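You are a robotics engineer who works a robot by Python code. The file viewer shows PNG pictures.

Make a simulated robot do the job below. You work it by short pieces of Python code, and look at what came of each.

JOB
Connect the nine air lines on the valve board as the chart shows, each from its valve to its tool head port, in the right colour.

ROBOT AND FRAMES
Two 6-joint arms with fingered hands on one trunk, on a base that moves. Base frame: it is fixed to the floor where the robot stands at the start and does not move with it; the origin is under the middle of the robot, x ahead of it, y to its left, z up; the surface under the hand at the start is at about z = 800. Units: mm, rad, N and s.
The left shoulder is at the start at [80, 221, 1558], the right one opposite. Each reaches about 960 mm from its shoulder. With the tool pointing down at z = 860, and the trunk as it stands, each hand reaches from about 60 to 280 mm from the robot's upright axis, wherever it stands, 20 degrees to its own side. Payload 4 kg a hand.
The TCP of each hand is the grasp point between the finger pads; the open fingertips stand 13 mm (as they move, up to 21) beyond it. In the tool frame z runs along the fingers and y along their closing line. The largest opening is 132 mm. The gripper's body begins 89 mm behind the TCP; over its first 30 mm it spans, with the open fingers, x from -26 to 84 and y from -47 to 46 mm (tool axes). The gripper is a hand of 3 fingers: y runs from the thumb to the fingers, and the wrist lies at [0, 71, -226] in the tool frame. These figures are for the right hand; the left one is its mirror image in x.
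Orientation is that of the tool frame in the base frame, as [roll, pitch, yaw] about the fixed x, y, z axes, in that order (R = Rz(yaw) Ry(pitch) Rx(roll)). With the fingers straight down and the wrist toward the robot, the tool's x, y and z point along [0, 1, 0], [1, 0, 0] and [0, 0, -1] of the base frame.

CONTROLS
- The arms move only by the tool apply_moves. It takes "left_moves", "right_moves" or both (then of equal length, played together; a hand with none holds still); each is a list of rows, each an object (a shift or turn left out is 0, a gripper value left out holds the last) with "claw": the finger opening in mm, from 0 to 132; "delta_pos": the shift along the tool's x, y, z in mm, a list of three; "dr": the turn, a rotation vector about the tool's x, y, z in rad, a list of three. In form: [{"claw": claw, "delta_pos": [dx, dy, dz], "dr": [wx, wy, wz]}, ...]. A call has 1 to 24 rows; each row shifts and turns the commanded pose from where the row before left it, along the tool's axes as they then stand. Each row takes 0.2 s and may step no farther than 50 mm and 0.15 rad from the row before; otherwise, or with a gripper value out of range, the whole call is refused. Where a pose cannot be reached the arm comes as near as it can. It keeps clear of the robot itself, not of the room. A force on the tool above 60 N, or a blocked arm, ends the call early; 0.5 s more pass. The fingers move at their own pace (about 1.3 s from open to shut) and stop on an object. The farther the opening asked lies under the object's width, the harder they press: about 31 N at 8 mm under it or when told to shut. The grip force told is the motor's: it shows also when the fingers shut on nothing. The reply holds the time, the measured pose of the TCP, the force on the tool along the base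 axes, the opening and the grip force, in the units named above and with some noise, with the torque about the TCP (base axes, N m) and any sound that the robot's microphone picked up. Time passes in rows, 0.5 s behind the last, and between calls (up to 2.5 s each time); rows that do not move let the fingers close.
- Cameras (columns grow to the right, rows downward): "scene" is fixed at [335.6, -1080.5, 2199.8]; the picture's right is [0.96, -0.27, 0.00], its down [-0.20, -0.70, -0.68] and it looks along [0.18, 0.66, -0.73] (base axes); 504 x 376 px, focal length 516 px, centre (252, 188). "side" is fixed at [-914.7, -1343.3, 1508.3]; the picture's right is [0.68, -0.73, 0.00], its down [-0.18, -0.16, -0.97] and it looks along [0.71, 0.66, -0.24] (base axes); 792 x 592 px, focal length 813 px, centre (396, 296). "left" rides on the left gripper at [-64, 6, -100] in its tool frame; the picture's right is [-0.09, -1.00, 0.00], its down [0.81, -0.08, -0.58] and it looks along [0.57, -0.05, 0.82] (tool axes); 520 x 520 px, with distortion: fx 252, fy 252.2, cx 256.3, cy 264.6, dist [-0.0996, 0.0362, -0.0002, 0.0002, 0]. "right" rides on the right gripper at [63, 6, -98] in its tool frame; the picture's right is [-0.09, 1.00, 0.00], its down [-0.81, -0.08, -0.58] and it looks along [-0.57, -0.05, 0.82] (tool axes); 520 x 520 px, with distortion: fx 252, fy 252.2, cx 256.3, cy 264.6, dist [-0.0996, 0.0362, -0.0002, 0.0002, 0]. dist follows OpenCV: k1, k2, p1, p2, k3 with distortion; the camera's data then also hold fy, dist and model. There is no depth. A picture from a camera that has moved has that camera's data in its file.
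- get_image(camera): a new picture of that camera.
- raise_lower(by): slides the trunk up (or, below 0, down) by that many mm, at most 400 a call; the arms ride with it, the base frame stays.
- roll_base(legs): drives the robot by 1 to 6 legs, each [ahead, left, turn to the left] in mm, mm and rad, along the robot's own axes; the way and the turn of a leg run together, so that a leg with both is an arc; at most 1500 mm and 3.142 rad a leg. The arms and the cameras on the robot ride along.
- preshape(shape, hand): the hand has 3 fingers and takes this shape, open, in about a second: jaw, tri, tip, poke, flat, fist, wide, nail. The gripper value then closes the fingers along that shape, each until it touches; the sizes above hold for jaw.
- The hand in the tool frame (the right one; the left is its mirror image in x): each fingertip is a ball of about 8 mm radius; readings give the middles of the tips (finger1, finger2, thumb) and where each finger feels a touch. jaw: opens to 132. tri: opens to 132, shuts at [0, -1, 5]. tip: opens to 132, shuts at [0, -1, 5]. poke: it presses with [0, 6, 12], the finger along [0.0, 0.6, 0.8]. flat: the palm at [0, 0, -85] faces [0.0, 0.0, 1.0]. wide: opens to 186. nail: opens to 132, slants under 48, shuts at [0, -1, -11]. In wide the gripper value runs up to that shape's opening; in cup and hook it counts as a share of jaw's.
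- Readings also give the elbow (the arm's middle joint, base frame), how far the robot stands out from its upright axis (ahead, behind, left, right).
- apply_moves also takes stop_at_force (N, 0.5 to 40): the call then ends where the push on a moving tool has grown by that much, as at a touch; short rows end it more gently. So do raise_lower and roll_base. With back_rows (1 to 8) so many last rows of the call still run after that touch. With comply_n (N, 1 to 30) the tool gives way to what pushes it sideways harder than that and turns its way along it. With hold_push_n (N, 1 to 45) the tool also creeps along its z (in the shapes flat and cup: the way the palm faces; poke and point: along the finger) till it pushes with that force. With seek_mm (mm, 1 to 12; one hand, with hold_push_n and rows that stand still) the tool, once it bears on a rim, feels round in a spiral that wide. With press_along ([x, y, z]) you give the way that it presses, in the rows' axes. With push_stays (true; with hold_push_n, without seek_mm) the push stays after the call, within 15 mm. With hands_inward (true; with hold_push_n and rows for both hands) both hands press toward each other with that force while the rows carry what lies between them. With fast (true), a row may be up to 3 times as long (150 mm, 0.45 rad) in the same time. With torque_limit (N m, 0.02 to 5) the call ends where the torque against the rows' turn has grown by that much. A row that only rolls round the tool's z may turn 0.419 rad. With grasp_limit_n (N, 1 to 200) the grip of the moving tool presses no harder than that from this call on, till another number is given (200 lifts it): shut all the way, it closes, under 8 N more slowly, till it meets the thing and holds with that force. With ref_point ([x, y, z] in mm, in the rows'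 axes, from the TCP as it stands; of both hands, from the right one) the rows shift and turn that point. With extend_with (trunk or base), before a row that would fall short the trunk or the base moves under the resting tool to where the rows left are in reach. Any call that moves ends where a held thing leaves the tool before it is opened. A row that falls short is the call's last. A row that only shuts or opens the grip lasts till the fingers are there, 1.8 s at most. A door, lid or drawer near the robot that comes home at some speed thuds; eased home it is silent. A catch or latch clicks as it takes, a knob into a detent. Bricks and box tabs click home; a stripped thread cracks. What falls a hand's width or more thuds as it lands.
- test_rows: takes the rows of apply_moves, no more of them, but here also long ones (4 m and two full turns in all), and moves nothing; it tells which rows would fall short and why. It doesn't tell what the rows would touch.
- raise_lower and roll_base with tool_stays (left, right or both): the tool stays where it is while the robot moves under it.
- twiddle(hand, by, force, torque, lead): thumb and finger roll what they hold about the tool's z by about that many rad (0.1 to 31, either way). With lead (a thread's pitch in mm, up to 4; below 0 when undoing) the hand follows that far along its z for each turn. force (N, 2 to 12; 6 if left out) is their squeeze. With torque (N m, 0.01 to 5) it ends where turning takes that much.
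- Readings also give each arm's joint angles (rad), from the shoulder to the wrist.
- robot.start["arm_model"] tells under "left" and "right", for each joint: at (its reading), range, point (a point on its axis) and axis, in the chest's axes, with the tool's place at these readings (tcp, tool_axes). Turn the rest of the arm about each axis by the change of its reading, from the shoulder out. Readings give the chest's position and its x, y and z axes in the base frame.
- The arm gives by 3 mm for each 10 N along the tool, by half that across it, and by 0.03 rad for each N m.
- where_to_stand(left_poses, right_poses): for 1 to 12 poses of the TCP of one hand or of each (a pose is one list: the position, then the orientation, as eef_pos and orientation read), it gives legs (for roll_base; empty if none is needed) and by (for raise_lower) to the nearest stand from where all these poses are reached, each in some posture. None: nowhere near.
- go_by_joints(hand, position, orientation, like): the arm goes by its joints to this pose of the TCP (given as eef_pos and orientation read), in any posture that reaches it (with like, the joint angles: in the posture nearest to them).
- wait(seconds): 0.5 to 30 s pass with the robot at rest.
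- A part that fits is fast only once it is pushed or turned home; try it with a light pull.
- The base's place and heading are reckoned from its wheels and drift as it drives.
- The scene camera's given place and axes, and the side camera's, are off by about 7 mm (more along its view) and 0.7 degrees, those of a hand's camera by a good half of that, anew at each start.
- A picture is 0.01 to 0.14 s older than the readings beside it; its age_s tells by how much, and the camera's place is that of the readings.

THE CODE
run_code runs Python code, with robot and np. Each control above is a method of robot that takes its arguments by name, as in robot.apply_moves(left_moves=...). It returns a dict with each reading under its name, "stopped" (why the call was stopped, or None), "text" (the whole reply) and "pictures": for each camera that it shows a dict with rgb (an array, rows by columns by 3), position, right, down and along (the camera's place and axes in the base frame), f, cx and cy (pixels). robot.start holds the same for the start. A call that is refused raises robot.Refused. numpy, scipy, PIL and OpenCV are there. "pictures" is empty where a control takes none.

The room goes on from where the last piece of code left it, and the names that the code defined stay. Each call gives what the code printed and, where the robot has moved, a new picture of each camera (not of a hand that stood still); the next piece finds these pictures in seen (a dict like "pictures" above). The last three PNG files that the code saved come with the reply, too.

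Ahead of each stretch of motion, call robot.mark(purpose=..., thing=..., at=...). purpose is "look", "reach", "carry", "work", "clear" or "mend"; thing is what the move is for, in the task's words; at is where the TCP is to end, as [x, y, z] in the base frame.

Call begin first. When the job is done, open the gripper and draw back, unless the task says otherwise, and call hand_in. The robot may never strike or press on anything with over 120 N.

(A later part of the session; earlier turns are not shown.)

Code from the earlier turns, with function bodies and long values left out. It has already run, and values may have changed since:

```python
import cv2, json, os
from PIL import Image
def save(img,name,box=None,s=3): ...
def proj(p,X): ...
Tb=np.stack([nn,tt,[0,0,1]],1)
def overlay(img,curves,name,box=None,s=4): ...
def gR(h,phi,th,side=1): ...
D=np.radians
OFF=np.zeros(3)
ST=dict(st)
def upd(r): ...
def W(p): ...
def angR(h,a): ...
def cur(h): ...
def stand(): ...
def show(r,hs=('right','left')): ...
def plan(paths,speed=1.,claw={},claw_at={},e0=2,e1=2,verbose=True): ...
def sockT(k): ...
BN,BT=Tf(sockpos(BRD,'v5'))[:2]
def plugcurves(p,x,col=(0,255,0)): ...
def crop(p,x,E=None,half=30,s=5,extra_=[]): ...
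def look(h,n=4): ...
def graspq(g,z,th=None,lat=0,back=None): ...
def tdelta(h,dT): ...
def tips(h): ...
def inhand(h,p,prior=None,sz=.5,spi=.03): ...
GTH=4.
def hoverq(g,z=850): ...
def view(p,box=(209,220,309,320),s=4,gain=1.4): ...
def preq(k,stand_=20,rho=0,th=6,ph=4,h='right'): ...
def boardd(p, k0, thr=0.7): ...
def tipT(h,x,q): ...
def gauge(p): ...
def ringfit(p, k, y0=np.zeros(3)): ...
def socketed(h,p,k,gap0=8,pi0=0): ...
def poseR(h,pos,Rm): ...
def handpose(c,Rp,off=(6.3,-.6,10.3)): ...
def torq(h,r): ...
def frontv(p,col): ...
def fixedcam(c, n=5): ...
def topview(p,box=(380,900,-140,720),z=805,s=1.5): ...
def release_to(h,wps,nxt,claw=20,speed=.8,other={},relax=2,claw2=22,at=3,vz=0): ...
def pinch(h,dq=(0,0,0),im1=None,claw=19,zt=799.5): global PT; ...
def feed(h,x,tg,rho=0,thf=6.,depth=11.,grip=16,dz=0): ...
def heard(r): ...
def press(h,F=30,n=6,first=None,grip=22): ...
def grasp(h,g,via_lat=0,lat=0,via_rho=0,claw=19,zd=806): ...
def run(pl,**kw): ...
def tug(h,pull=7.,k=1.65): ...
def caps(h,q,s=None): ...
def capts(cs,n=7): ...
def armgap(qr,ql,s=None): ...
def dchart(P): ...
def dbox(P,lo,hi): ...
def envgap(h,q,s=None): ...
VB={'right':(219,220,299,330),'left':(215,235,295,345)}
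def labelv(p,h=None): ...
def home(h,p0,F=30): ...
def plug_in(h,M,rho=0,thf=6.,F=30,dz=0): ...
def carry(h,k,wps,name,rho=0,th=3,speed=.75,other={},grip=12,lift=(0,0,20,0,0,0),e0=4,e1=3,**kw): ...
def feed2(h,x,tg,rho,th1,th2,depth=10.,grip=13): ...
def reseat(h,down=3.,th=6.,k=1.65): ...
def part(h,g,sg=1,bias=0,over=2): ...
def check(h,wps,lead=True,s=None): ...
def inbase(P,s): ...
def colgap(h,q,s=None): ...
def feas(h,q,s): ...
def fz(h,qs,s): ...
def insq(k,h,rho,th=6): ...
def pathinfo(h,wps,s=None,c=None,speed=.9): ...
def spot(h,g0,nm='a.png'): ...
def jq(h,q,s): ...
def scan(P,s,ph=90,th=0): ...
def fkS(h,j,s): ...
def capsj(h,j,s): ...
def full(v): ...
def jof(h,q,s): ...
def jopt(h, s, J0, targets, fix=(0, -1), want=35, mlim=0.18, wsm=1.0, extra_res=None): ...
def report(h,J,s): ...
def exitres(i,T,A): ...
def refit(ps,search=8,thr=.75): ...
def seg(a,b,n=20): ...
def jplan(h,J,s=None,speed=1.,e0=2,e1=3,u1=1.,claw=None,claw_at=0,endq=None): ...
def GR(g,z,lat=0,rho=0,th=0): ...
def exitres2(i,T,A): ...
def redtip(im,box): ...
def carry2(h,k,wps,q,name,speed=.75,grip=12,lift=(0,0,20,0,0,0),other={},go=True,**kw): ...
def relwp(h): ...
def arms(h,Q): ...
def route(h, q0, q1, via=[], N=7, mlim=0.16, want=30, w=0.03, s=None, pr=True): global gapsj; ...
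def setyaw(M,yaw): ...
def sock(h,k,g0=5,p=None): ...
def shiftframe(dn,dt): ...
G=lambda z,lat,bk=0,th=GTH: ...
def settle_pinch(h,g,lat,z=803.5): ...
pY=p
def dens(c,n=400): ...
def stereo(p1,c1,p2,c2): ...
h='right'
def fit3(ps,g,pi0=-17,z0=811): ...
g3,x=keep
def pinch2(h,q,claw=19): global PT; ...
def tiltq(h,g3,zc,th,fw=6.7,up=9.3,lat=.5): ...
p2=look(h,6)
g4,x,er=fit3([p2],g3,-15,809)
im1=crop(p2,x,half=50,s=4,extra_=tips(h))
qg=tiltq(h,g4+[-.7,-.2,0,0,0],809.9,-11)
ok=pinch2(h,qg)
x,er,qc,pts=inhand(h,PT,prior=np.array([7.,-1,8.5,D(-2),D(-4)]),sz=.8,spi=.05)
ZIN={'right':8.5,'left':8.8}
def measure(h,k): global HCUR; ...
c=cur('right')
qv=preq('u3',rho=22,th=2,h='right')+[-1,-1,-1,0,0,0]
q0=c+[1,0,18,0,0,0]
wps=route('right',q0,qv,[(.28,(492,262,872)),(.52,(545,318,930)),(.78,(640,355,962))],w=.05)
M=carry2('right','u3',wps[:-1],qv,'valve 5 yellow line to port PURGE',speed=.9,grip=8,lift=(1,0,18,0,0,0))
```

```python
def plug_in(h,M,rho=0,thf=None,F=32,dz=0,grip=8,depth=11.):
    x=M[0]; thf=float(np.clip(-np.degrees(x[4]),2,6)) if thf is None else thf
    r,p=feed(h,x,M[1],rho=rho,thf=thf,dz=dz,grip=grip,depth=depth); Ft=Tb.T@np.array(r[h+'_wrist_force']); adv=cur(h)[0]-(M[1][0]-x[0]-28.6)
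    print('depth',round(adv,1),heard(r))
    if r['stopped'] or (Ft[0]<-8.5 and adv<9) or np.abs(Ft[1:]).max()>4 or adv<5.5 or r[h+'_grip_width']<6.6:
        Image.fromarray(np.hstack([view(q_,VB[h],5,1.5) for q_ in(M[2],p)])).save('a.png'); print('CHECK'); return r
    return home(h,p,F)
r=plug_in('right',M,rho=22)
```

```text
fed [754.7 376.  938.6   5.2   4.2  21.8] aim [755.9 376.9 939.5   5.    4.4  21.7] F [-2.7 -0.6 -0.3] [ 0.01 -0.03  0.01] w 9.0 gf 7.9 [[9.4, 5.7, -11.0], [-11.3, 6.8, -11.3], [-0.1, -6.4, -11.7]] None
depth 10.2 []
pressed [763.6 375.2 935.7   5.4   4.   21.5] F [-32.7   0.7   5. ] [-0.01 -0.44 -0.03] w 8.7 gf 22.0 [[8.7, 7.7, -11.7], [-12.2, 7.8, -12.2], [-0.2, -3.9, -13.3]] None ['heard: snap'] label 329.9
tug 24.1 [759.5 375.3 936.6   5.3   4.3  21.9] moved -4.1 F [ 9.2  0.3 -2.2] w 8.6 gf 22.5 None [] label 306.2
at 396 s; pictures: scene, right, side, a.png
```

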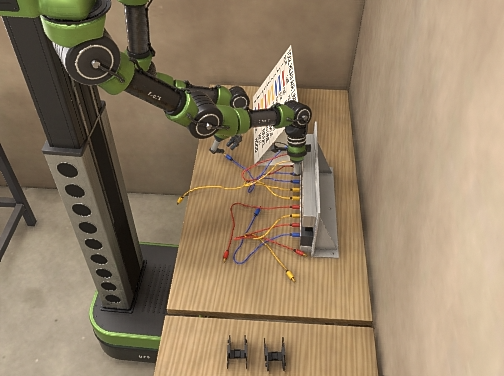

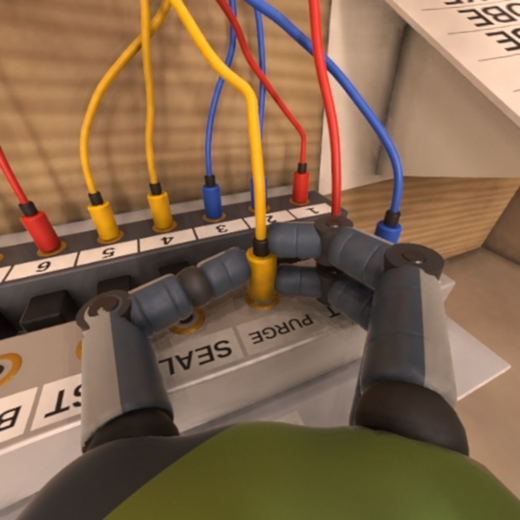

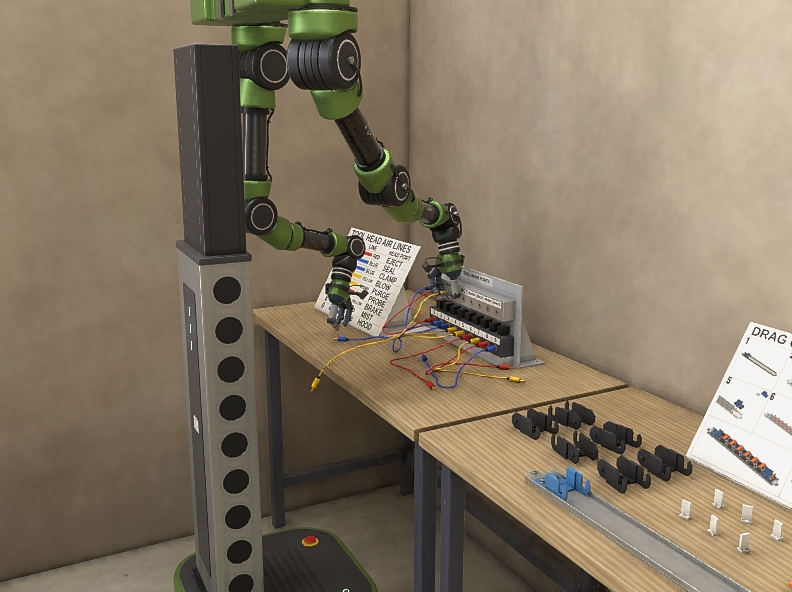

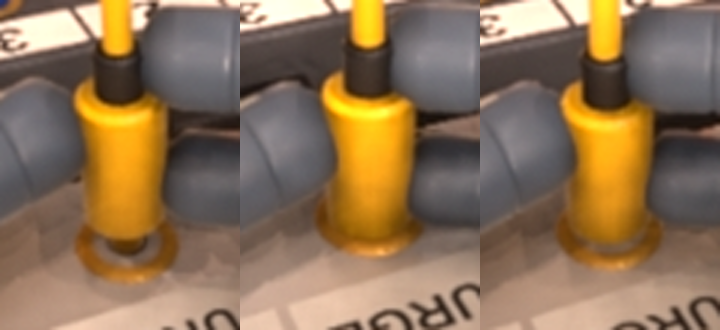

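```python
p0=look(h); r=upd(robot.apply_moves(right_moves=[{'delta_pos':tdelta(h,[5,0,.5])},{'delta_pos':tdelta(h,[3.5,0,0])}])); show(r,[h]); p1=look(h)
z=sock(h,'u3',.5,p1); Image.fromarray(np.hstack([view(q_,VB[h],4,1.5) for q_ in(p0,p1)])).save('b.png')
gL,pL=spot('left',(508,525,133),'c.png')
```

```text
t 396.8 stopped: None
  right [761.5 377.2 938.1   5.4   4.   21.8] F [-5.316  0.394 -0.4  ] w 8.6 gf 21.5 [[11.5, 10.9, -11.2], [-11.6, 12.9, -10.9], [-0.2, -11.2, -14.2]] q [-0.604, 0.663, 0.0, 0.63, -0.312, -1.396, -0.997]
   right_touch [[10.8, 6.6, -11.9], [-11.4, 8.1, -11.6], [-0.1, -5.0, -12.9]]
gap 3.5 yaw,pitch [0.6 1.2] mouth [ 0.   1.3 -1.6] 0.5 in tool [ -6.8   0.6 -10.4] hand [760.1 376.1 937.8   5.4   4.   21.8]
hand [503.6 532.3 840.1 133.1   3.8  -6.1] plug [505.1 520.7 807.  135.8] 0.06 39
at 397 s; pictures: scene, side, a.png, b.png, c.png
```

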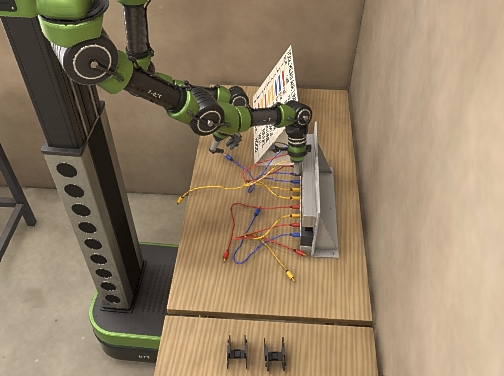

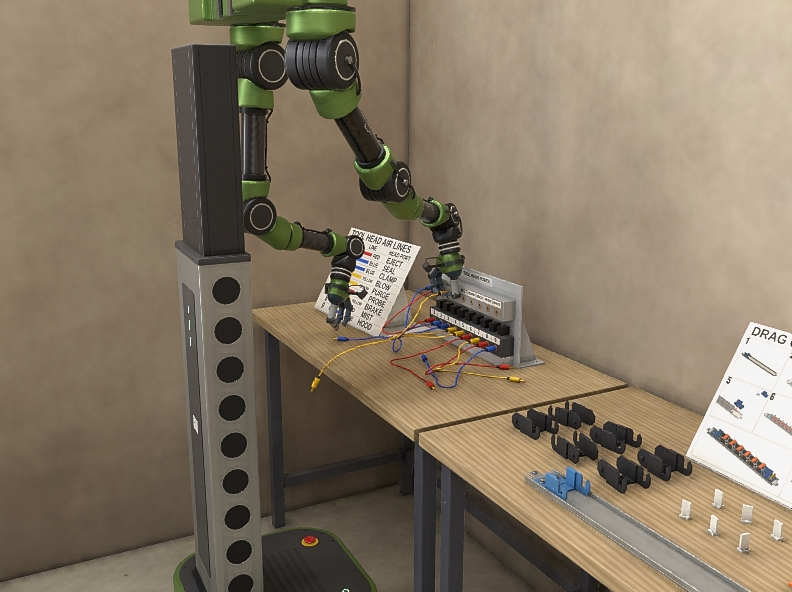

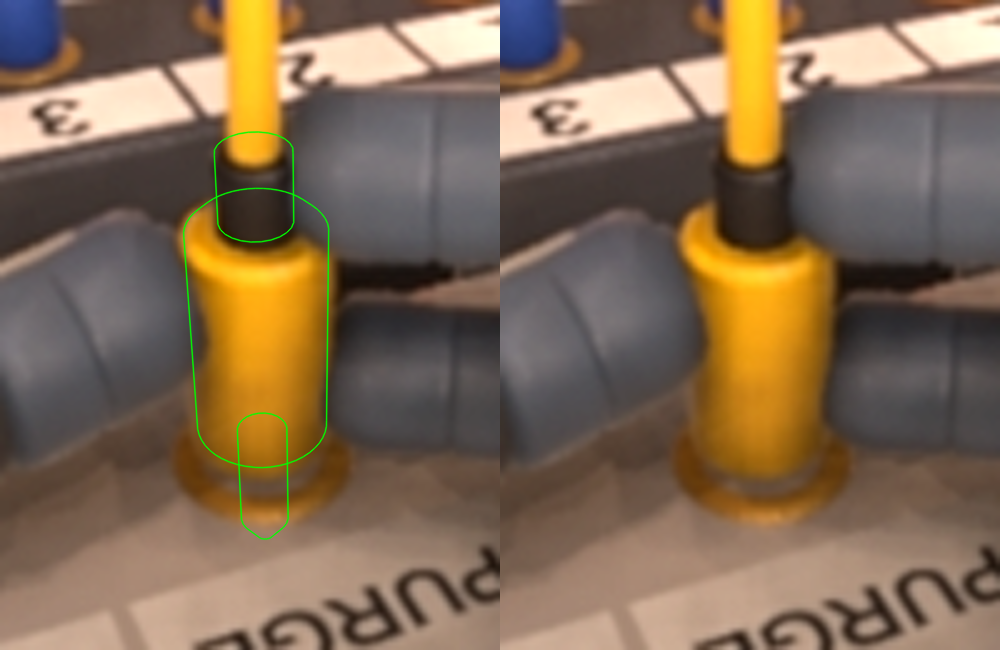

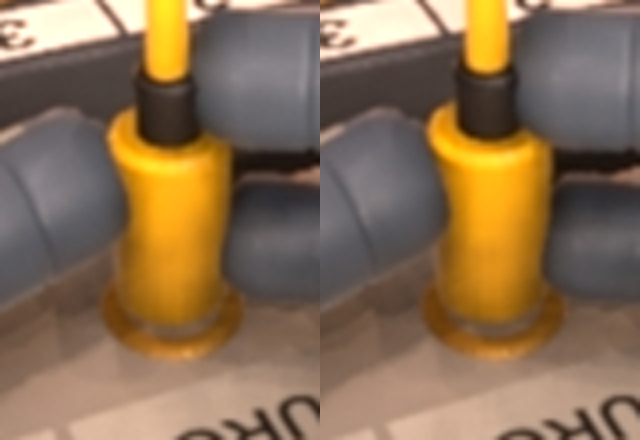

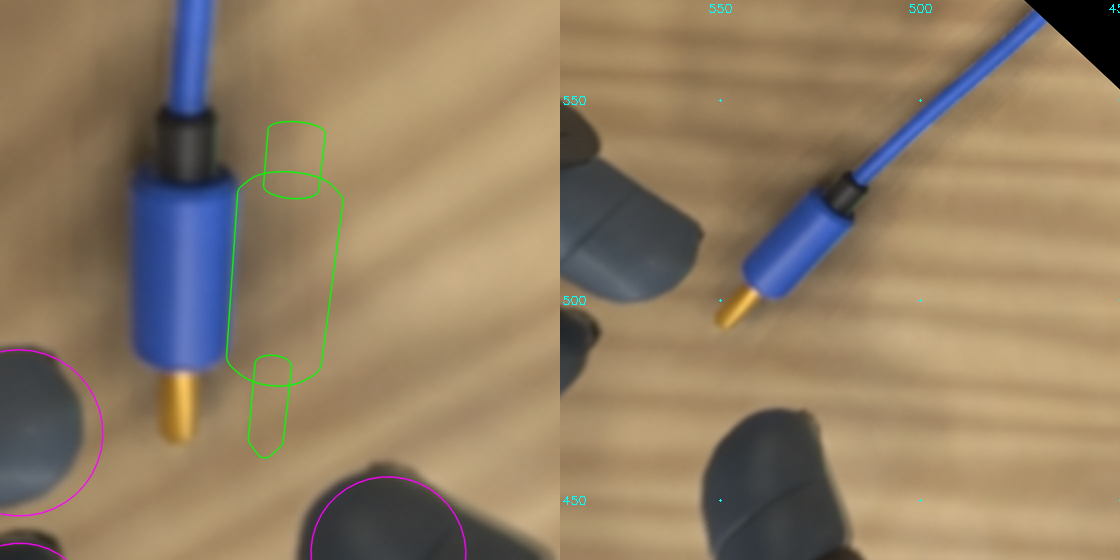

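```python
robot.mark(purpose='work',thing='yellow plug into PURGE',at=W(cur(h)[:3]+[3,0,0]).tolist())
r,p2=press(h,28,n=5); z=sock(h,'u3',.5,p2); Image.fromarray(np.hstack([view(q_,VB[h],4,1.5) for q_ in(p1,p2)])).save('b.png')
```

```text
pressed [764.  375.6 935.3   5.6   4.   21.5] F [-29.6   1.5   3.8] [-0.01 -0.37 -0.07] w 8.8 gf 21.7 [[9.6, 8.7, -12.3], [-12.5, 8.2, -12.5], [0.6, -5.1, -12.2]] None [] label 330.4
gap -5.6 yaw,pitch [-5.  11.1] mouth [ 0.   1.  -3.2] 0.7 in tool [-12.1   0.9  -9.7] hand [764.  375.6 935.3   5.6   4.   21.5]
at 398 s; pictures: scene, right, side, a.png, b.png
```

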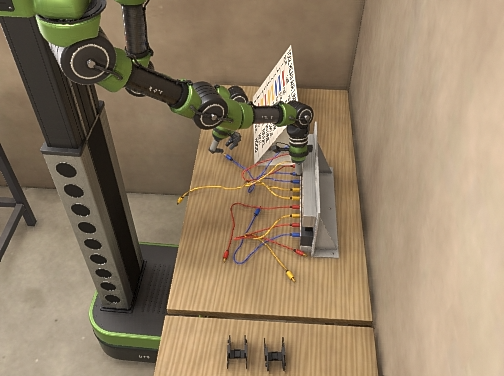

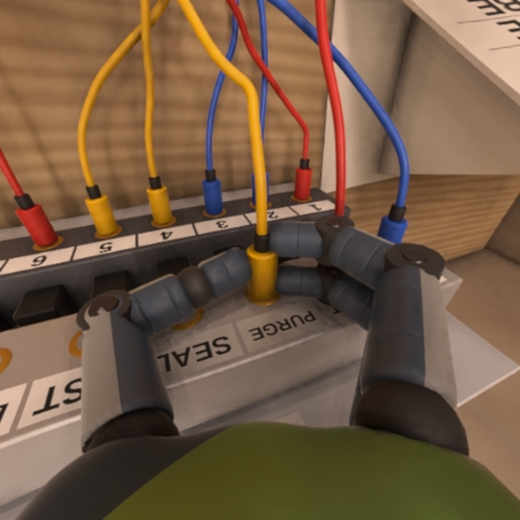

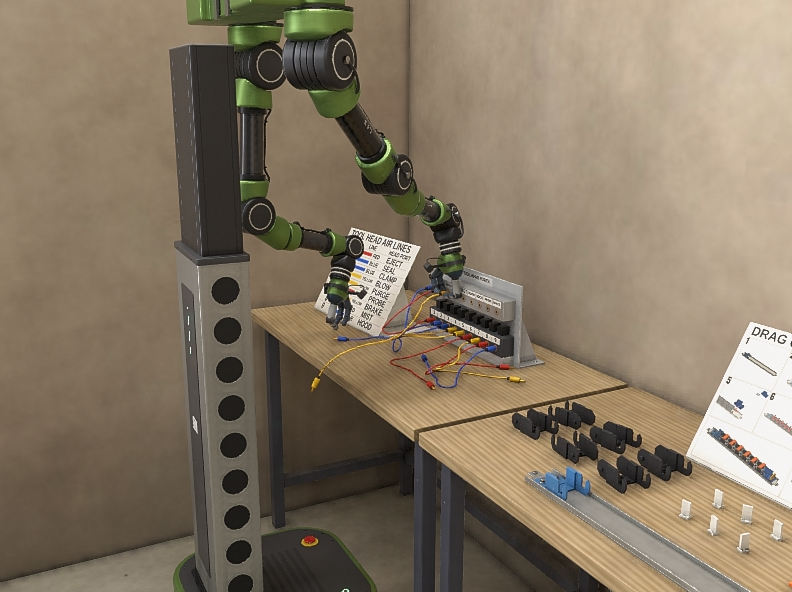

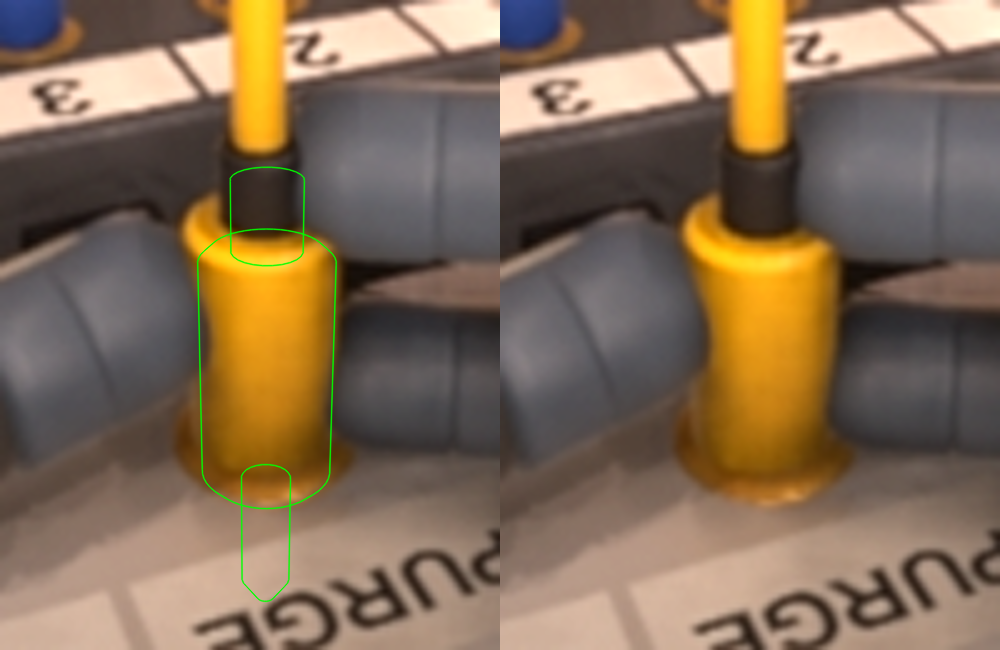

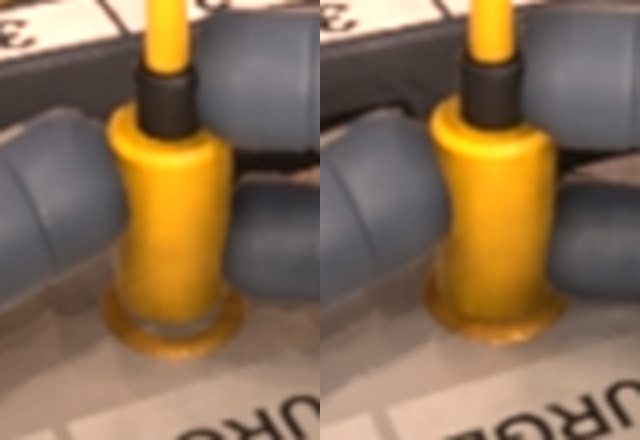

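```python
def strip(p,z,box=(725,800,110,480),s=5,gain=1.3):
    q=dict(p); q['rgb']=np.clip(p['rgb']*gain,0,255).astype(np.uint8); n_=np.arange(box[1],box[0],-1/s); t_=np.arange(box[3],box[2],-1/s); Tg,Ng=np.meshgrid(t_,n_)
    X=np.stack([Ng,Tg,np.full_like(Ng,z)],-1).reshape(-1,3)@Tb.T+OFF; uv=proj(p,X).reshape(*Ng.shape,2).astype(np.float32)
    im=cv2.remap(q['rgb'],uv[...,0],uv[...,1],cv2.INTER_CUBIC).copy()
    for n in(BN,BN-26,BN-33.3): cv2.line(im,(0,int((box[1]-n)*s)),(im.shape[1],int((box[1]-n)*s)),(0,255,0),1)
    return im
p=look(h,8); Image.fromarray(np.vstack([strip(p,850,s=4),strip(pY,850,s=4)])).save('a.png')
sc=fixedcam('scene',20); Image.fromarray(strip(sc,850,s=4,gain=1)).save('b.png')
```

```text
at 398 s; pictures: a.png, b.png
```

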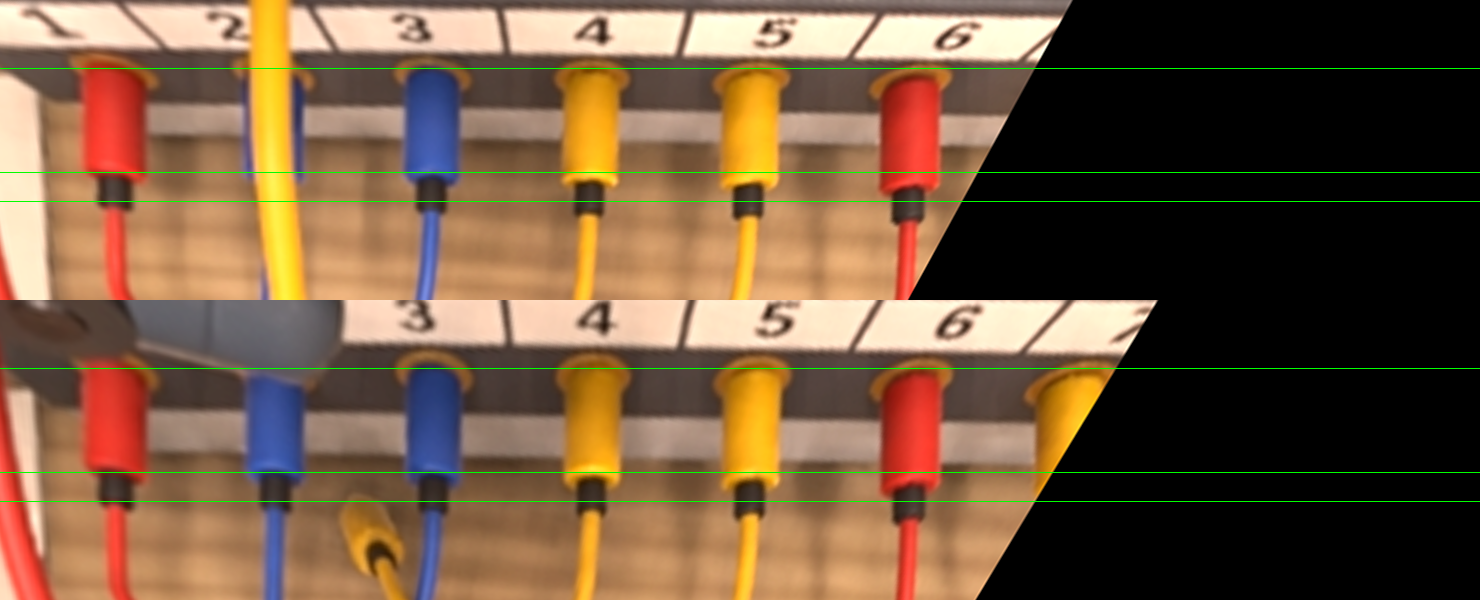

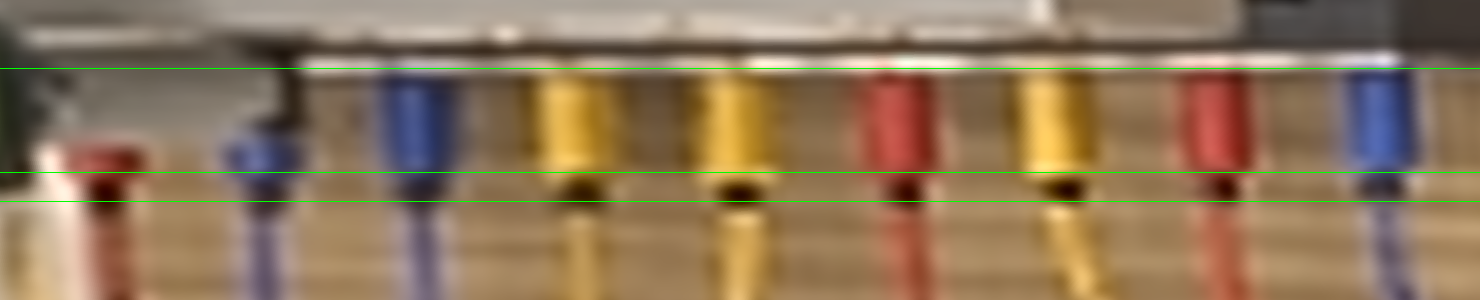

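```python
h='right'; qR=np.array([585,105,895,0,6,12.])
wr=route(h,relwp(h),qR,[(.3,(705,315,985)),(.65,(630,200,965))],N=6); Q=pathinfo(h,[relwp(h)]+wr)
print(armgap(qR,insq('u4','left',3,3)),armgap(qR,np.array([640,340,965,15,5,-10.])))
F0=-(Tb.T@np.array(ST[h+'_wrist_force']))[0]
r=release_to(h,wr,'valve 8 red line',relax=-(F0-2)/1.65,vz=-1.5,speed=.9); show(r,[h]); pT1=look(h,6); save(np.clip(pT1['rgb']*1.2,0,255).astype(np.uint8),'a.png',(60,20,460,400),3)
```

```text
[[724 333 977   7   2  20]
 [684 284 983   6   1  18]
 [643 219 969   4   1  16]
 [611 159 939   2   3  14]
 [585 105 895   0   6  12]]
margin [0.32, 0.45, 0.33, 0.26, 0.22, 0.21, 0.24, 0.29, 0.38, 0.44, 0.48]
env [6, 19, 47, 72, 96, 116, 134, 151, 166, 176, 180]
col [178, 175, 172, 168, 166, 155, 139, 125, 113, 106, 104]
(96, 'wrist', 'fore') (72, 'wrist', 'wrist')
right rows 12 margins [0.41, 0.43, 0.32, 0.25, 0.21, 0.2, 0.22, 0.26, 0.33, 0.4, 0.45, 0.48]
t 403.2 stopped: None
  right [582.9 108.7 896.8  -0.1   5.9  11.9] F [ 0.032 -0.095  0.1  ] w 21.8 gf 0.1 [[12.2, 19.2, -11.6], [-12.6, 18.3, -10.6], [-0.4, -20.0, -11.6]] q [-0.312, -0.161, 0.0, 1.642, -0.497, -1.543, -1.222]
at 403 s; pictures: scene, right, side, a.png
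```

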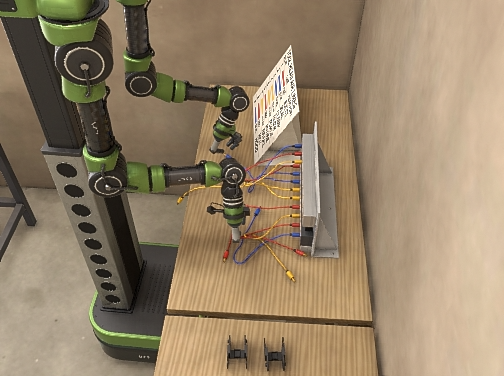

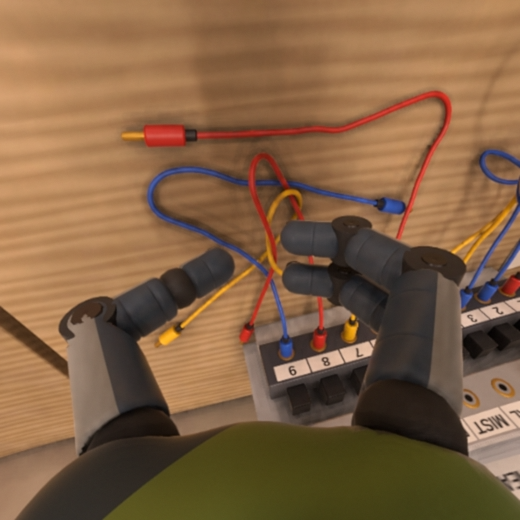

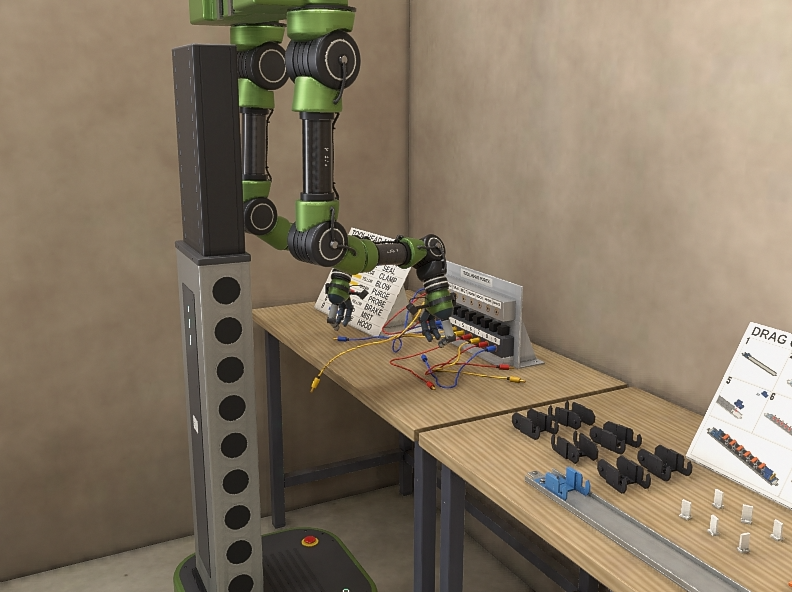

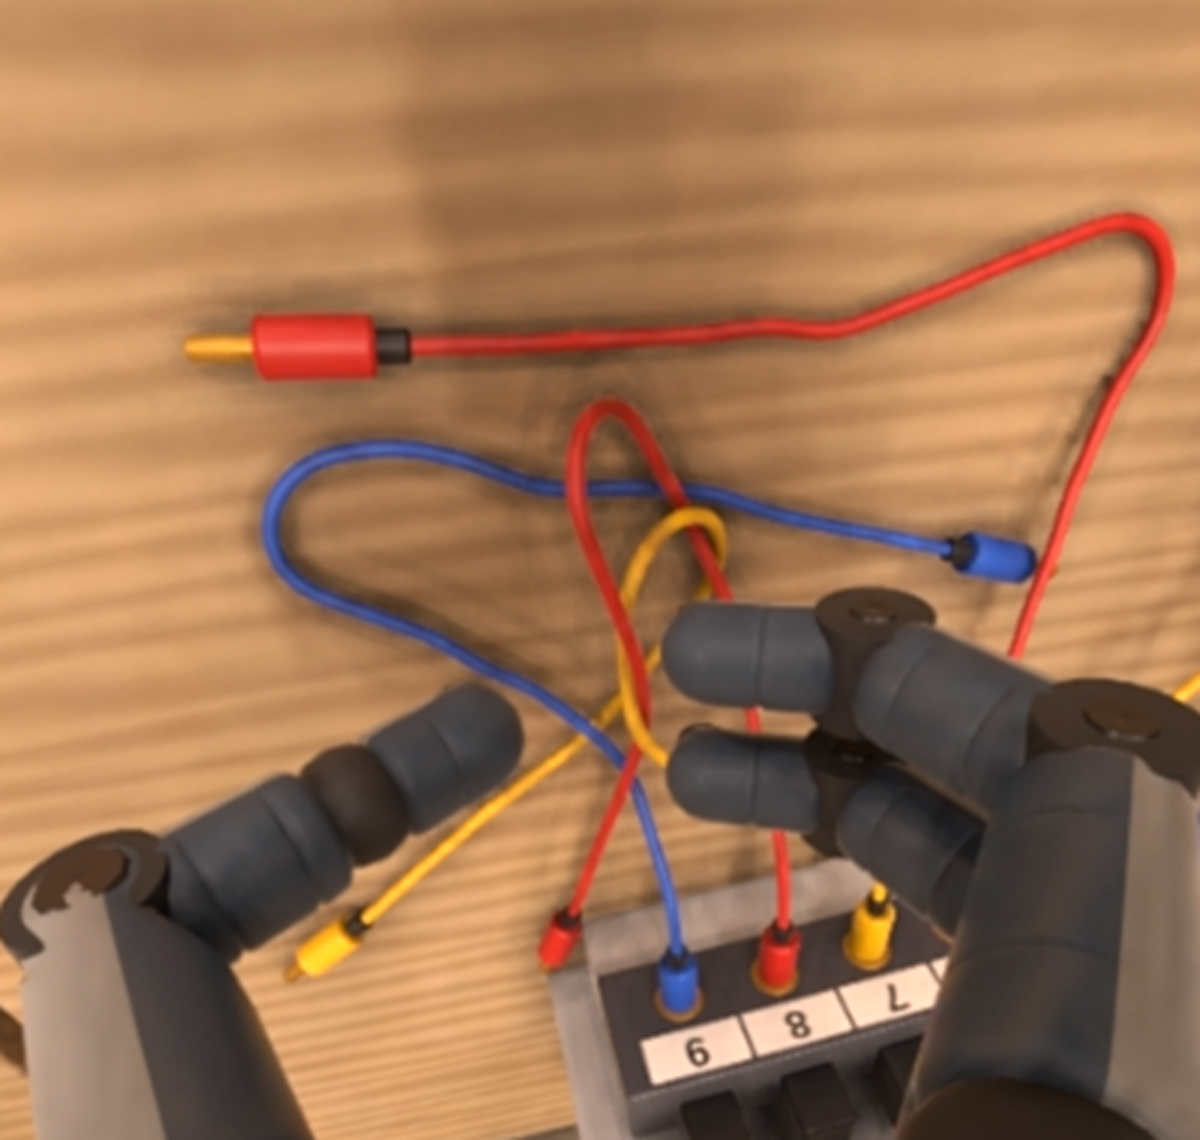

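```python
h='left'; g,p=spot(h,(514,531,137)); print(feas(h,graspq(g,824,th=GTH)+[0,0,0,0,0,-3],stand()),feas(h,graspq(g,798,th=GTH),stand()),envgap(h,graspq(g,798,th=GTH)))
if abs(g[3]-137)<5 and np.hypot(g[0]-514,g[1]-531)<4:
    robot.mark(purpose='reach',thing='free plug of valve 2 blue line',at=W(graspq(g,798)[:3]).tolist())
    ok=grasp(h,g,lat=1.2,via_rho=-3); print(ok)
```

```text
hand [505.5 531.6 840.1 133.2   3.9  -6.2] plug [515.2 530.  807.  136.9] 0.09 89
(np.float64(0.19), 52, 117) (np.float64(0.23), 36, 141) (36, 'f', 'chart')
down [517.3 524.4 805.1 136.8   4.1  -0. ] plug [515.3 528.6 807.  136.7] 0.6 97 fix [ 2.4 -1.6  0. ] F [-0.   0.4  0.4] None
stand z 798.1 F [-0.5, 1.4, 2.7] [None, None, [-4.2, -16.2, -2.6]]
shut [520.1 522.4 796.8 136.9   4.    0. ] w 8.1 gf 8.7 F [-0.6, -0.2, 3.9] [[-11.1, 11.3, -10.7], [11.5, 11.1, -10.8], [-0.6, -11.9, -13.3]] [[-9.8, 3.7, -10.1], [10.5, 5.8, -9.9], [-1.7, -6.7, -8.3]] None
True
at 408 s; pictures: scene, left, side, a.png
```

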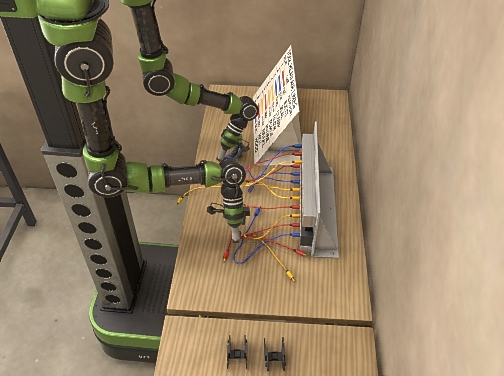

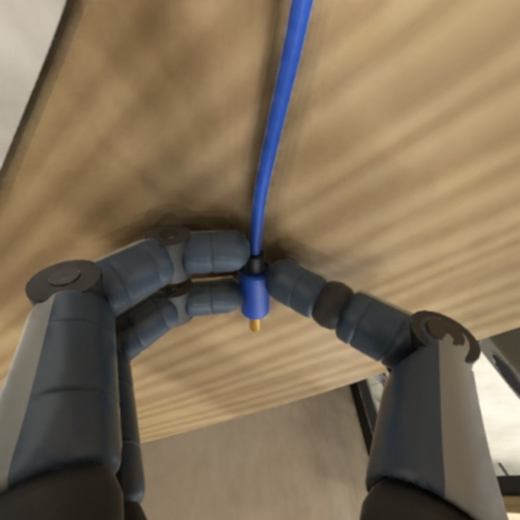

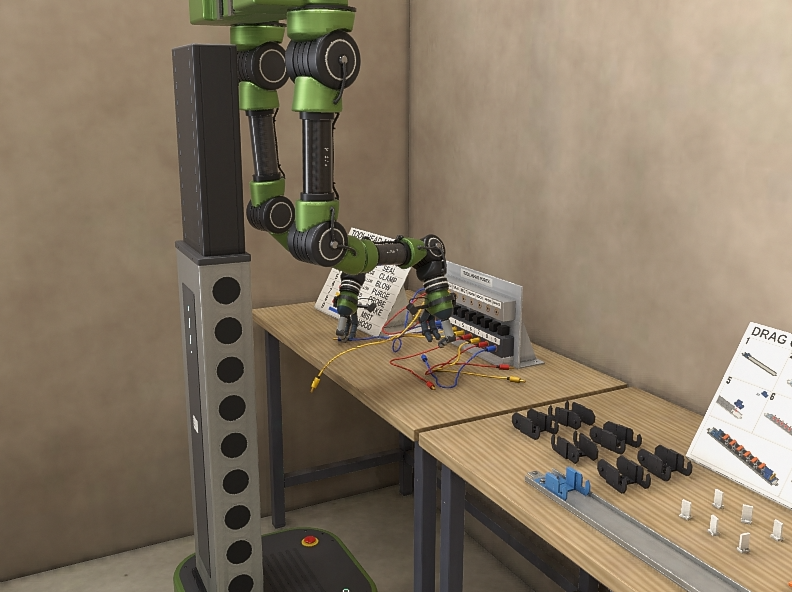

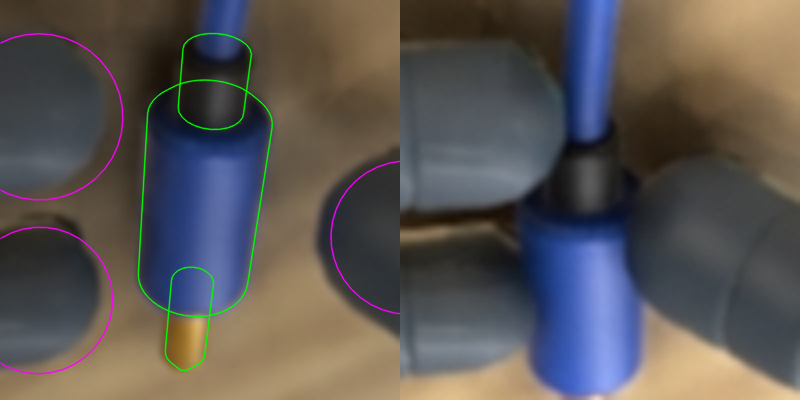

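```python
c=cur(h); ZIN['left']=9.2; qv=preq('u4',rho=3,th=3,h='left')+[-1,0,1,0,0,0]; q0=c+[-2,0,18,0,0,-2]
wps=route(h,q0,qv,[(.2,(478,455,845)),(.4,(485,375,872)),(.6,(550,338,930)),(.8,(645,328,960))],w=.05,N=8)
M=carry2(h,'u4',wps[:-1],qv,'valve 2 blue line to port SEAL',speed=.85,grip=8,lift=(-2,0,18,0,0,-2),go=False)
```

```text
[[486 476 836 111  -2  -5]
 [479 422 857  84  -9 -10]
 [492 373 883  58 -11 -17]
 [540 344 923  35  -4 -23]
 [605 333 952  17   4 -20]
 [670 331 958   6   7  -9]
 [726 333 943  -4   3   3]]
margin [0.21, 0.19, 0.17, 0.17, 0.16, 0.15, 0.15, 0.16, 0.16, 0.16, 0.16, 0.17, 0.17, 0.17, 0.17, 0.17, 0.16, 0.15, 0.15, 0.16, 0.16, 0.18, 0.21, 0.24, 0.25]
env [45, 59, 69, 77, 83, 89, 96, 105, 115, 127, 139, 150, 160, 169, 176, 179, 173, 160, 144, 123, 108, 82, 60, 46, 40]
col [127, 107, 92, 83, 76, 72, 69, 69, 70, 73, 77, 81, 84, 87, 90, 92, 95, 99, 106, 119, 137, 157, 167, 169, 171]
arms (64, 'wrist', 'wrist')
at 408 s; pictures: none, as the robot has not moved
```

```python
M=carry2(h,'u4',wps[:-1],qv,'valve 2 blue line to port SEAL',speed=.9,grip=8,lift=(-2,0,18,0,0,-2))
```

```text
margin [0.21, 0.19, 0.17, 0.16, 0.16, 0.15, 0.15, 0.16, 0.16, 0.16, 0.17, 0.17, 0.17, 0.17, 0.17, 0.16, 0.15, 0.15, 0.16, 0.16, 0.18, 0.21, 0.24, 0.25]
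env [45, 60, 70, 78, 85, 91, 98, 108, 119, 132, 145, 155, 165, 173, 179, 176, 164, 148, 127, 110, 84, 60, 47, 40]
col [127, 106, 91, 82, 75, 71, 69, 69, 71, 75, 79, 82, 86, 88, 91, 94, 98, 104, 116, 134, 155, 167, 169, 171]
arms (64, 'wrist', 'wrist')
w 7.2 gf 8.0 F [0.3, 0.4, -0.6] None
pose [724.8 332.9 943.   -3.9   2.8   2.9] plug in hand [ 8.9 -1.2  9.2] [ 6.9 -1.7] 0.68 69 free fit [ 8.7 -1.2  9.3] [ 6.8 -1.5] board [-2.2  0.6 -0.5] {'u4': 0.92, 'u5': 0.95} tip-socket [-19.   -0.6   3.8] touch [[-7.9, 5.6, -8.4], [11.0, 5.4, -9.5], [0.9, -5.2, -10.0]]
at 416 s; pictures: scene, left, side, a.png
```

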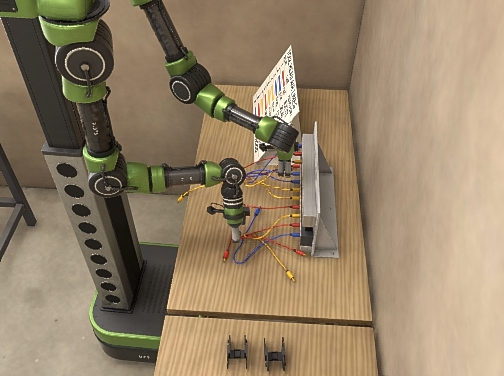

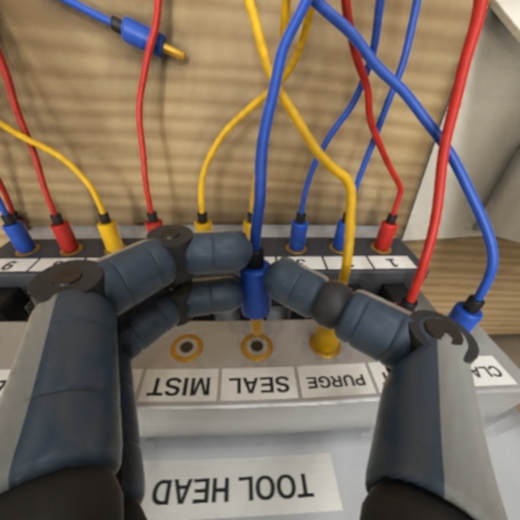

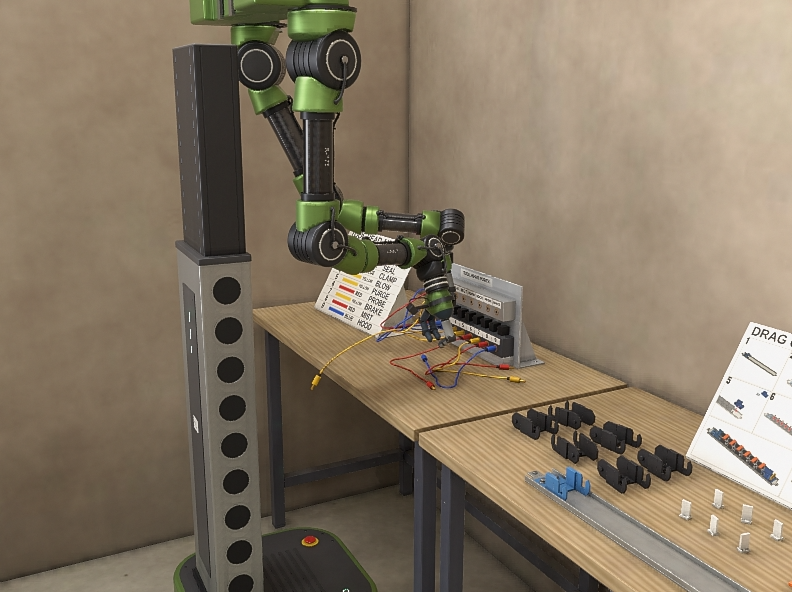

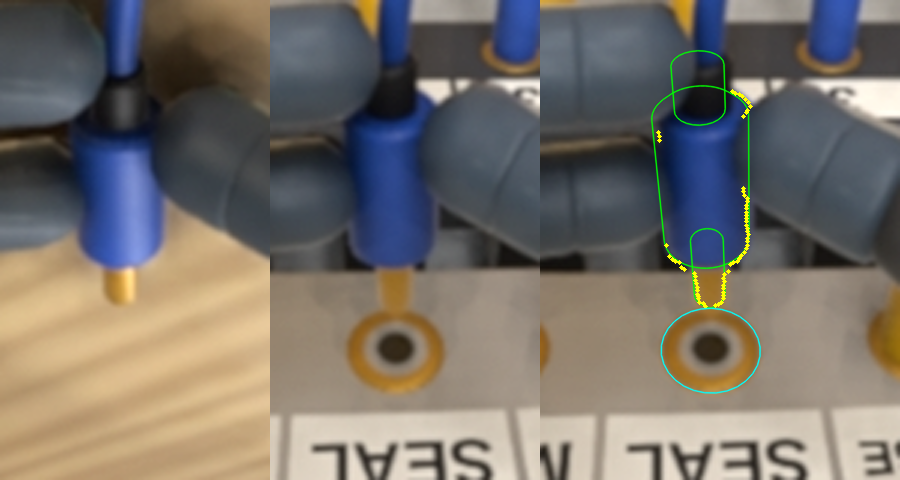

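```python
M=setyaw(M,5.); r,p=feed(h,M[0],M[1],rho=3,thf=2,grip=8); print('depth',cur(h)[0]-(M[1][0]-M[0][0]-28.6)); z=sock(h,'u4',5)
```

```text
fed [752.  333.8 940.7  -4.8   1.7   3.3] aim [754.6 334.3 940.1  -5.    1.7   3.2] F [-5.7  1.2  1.8] [-0.01 -0.06  0.01] w 7.0 gf 8.1 [[-11.8, 4.8, -5.4], [10.4, 5.8, -7.2], [1.5, -5.5, -10.3]] None
depth 8.820007359836609
gap 25.7 yaw,pitch [ 1.3 -4.1] mouth [ 0.   0.8 -1.8] 0.32 in tool [ -7.2   1.9 -10.6] hand [752.  333.8 940.7  -4.8   1.7   3.3]
at 418 s; pictures: scene, left, side, a.png
```

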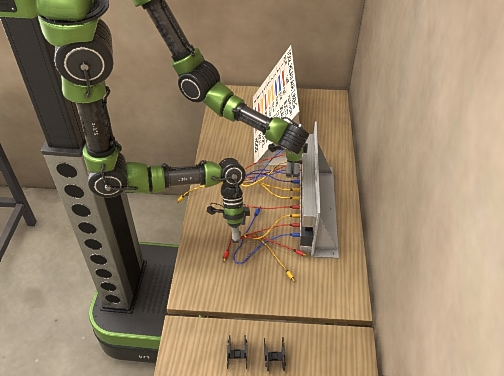

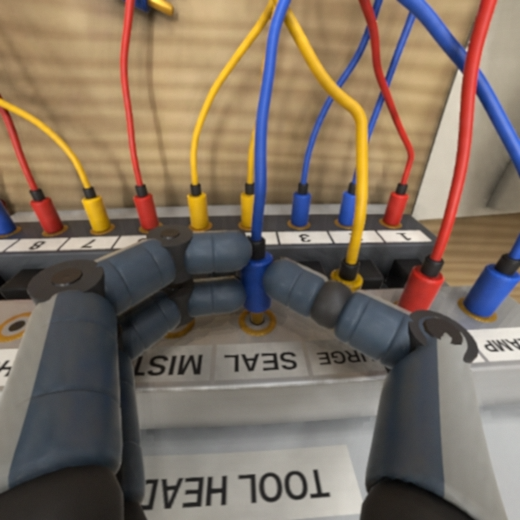

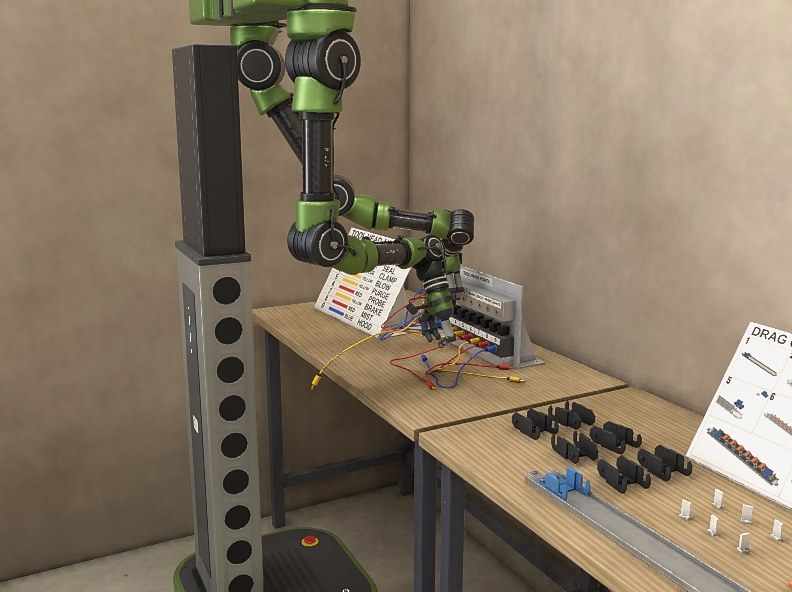

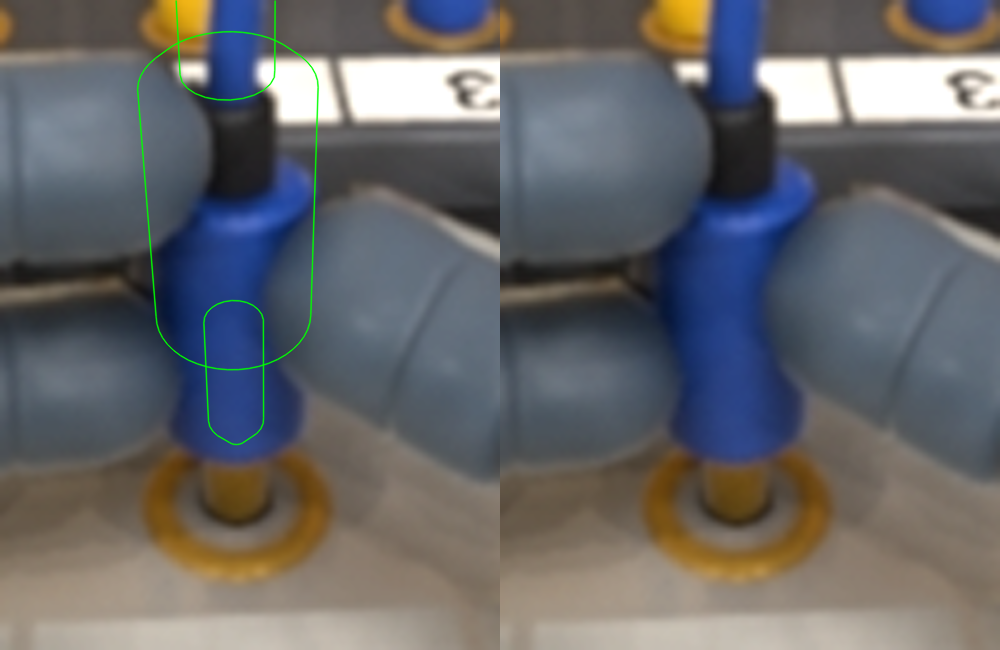

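```python
r=upd(robot.apply_moves(left_moves=[{'delta_pos':tdelta(h,[0,0,2.5])},{'delta_pos':tdelta(h,[2.5,0,.3])}])); show(r,[h]); p=look(h); print(cur(h).round(1))
Image.fromarray(view(p,(210,220,310,350),5)).save('a.png')
```

```text
t 419.1 stopped: None
  left [755.1 334.  941.8  -5.    1.7   3.4] F [-5.538  0.423  1.4  ] w 6.8 gf 8.1 [[-11.9, 8.9, -10.7], [11.7, 10.9, -10.7], [0.5, -11.1, -12.6]] q [-0.429, 0.426, 0.0, 1.005, -0.709, -1.703, -1.173]
   left_touch [[-8.0, 4.8, -4.8], [9.0, 5.5, -6.9], [1.1, -4.7, -9.4]]
[756.6 334.7 942.6  -4.9   1.6   3.3]
at 419 s; pictures: scene, left, side, a.png
```

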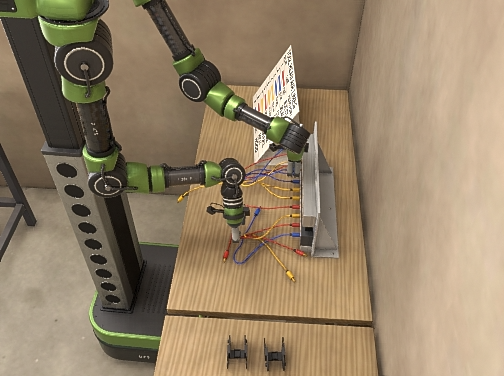

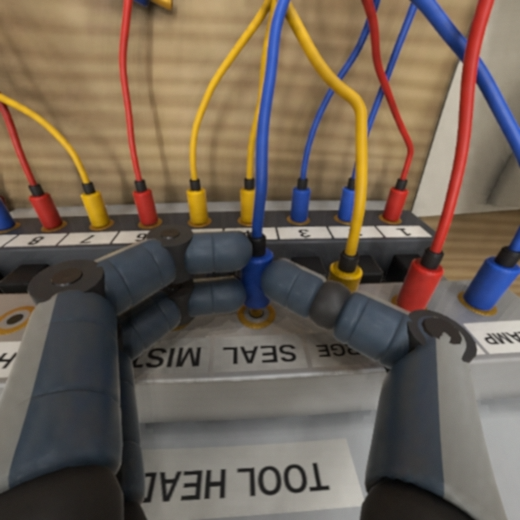

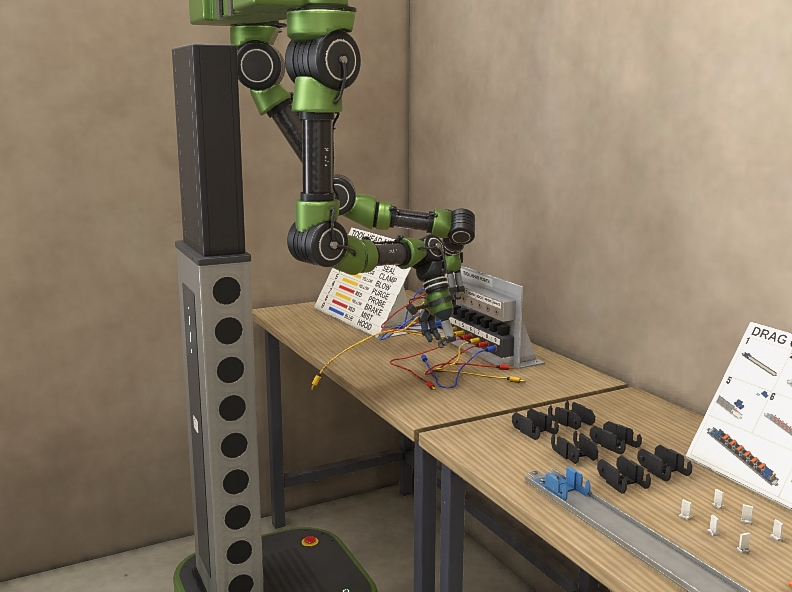

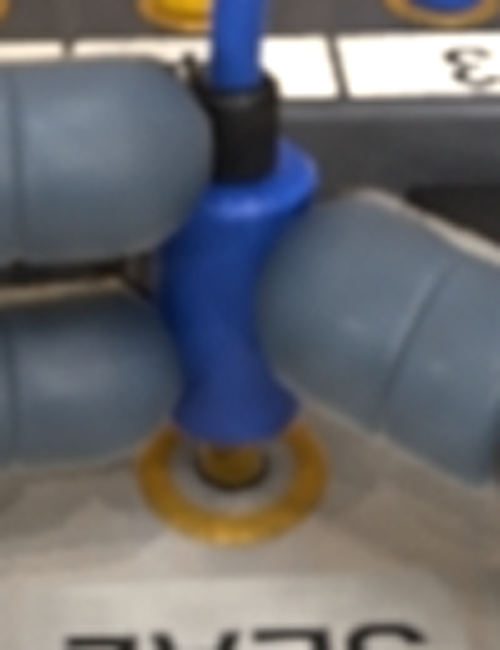

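```python
robot.mark(purpose='mend',thing='blue plug low in the pinch at SEAL',at=W(cur(h)[:3]+[0,0,-4.5]).tolist())
r,p=reseat(h,down=4.3,th=2.5); Image.fromarray(view(p,(210,220,310,350),5)).save('a.png')
```

```text
reseat [754.8 335.3 938.4  -4.9   2.8   3.4] F [ 0.5  1.9 -0.1] w 8.1 gf 16.5 [[-12.1, 6.6, -10.1], [11.6, 7.1, -9.9], [1.2, -6.1, -11.2]] None
at 422 s; pictures: scene, left, side, a.png
```

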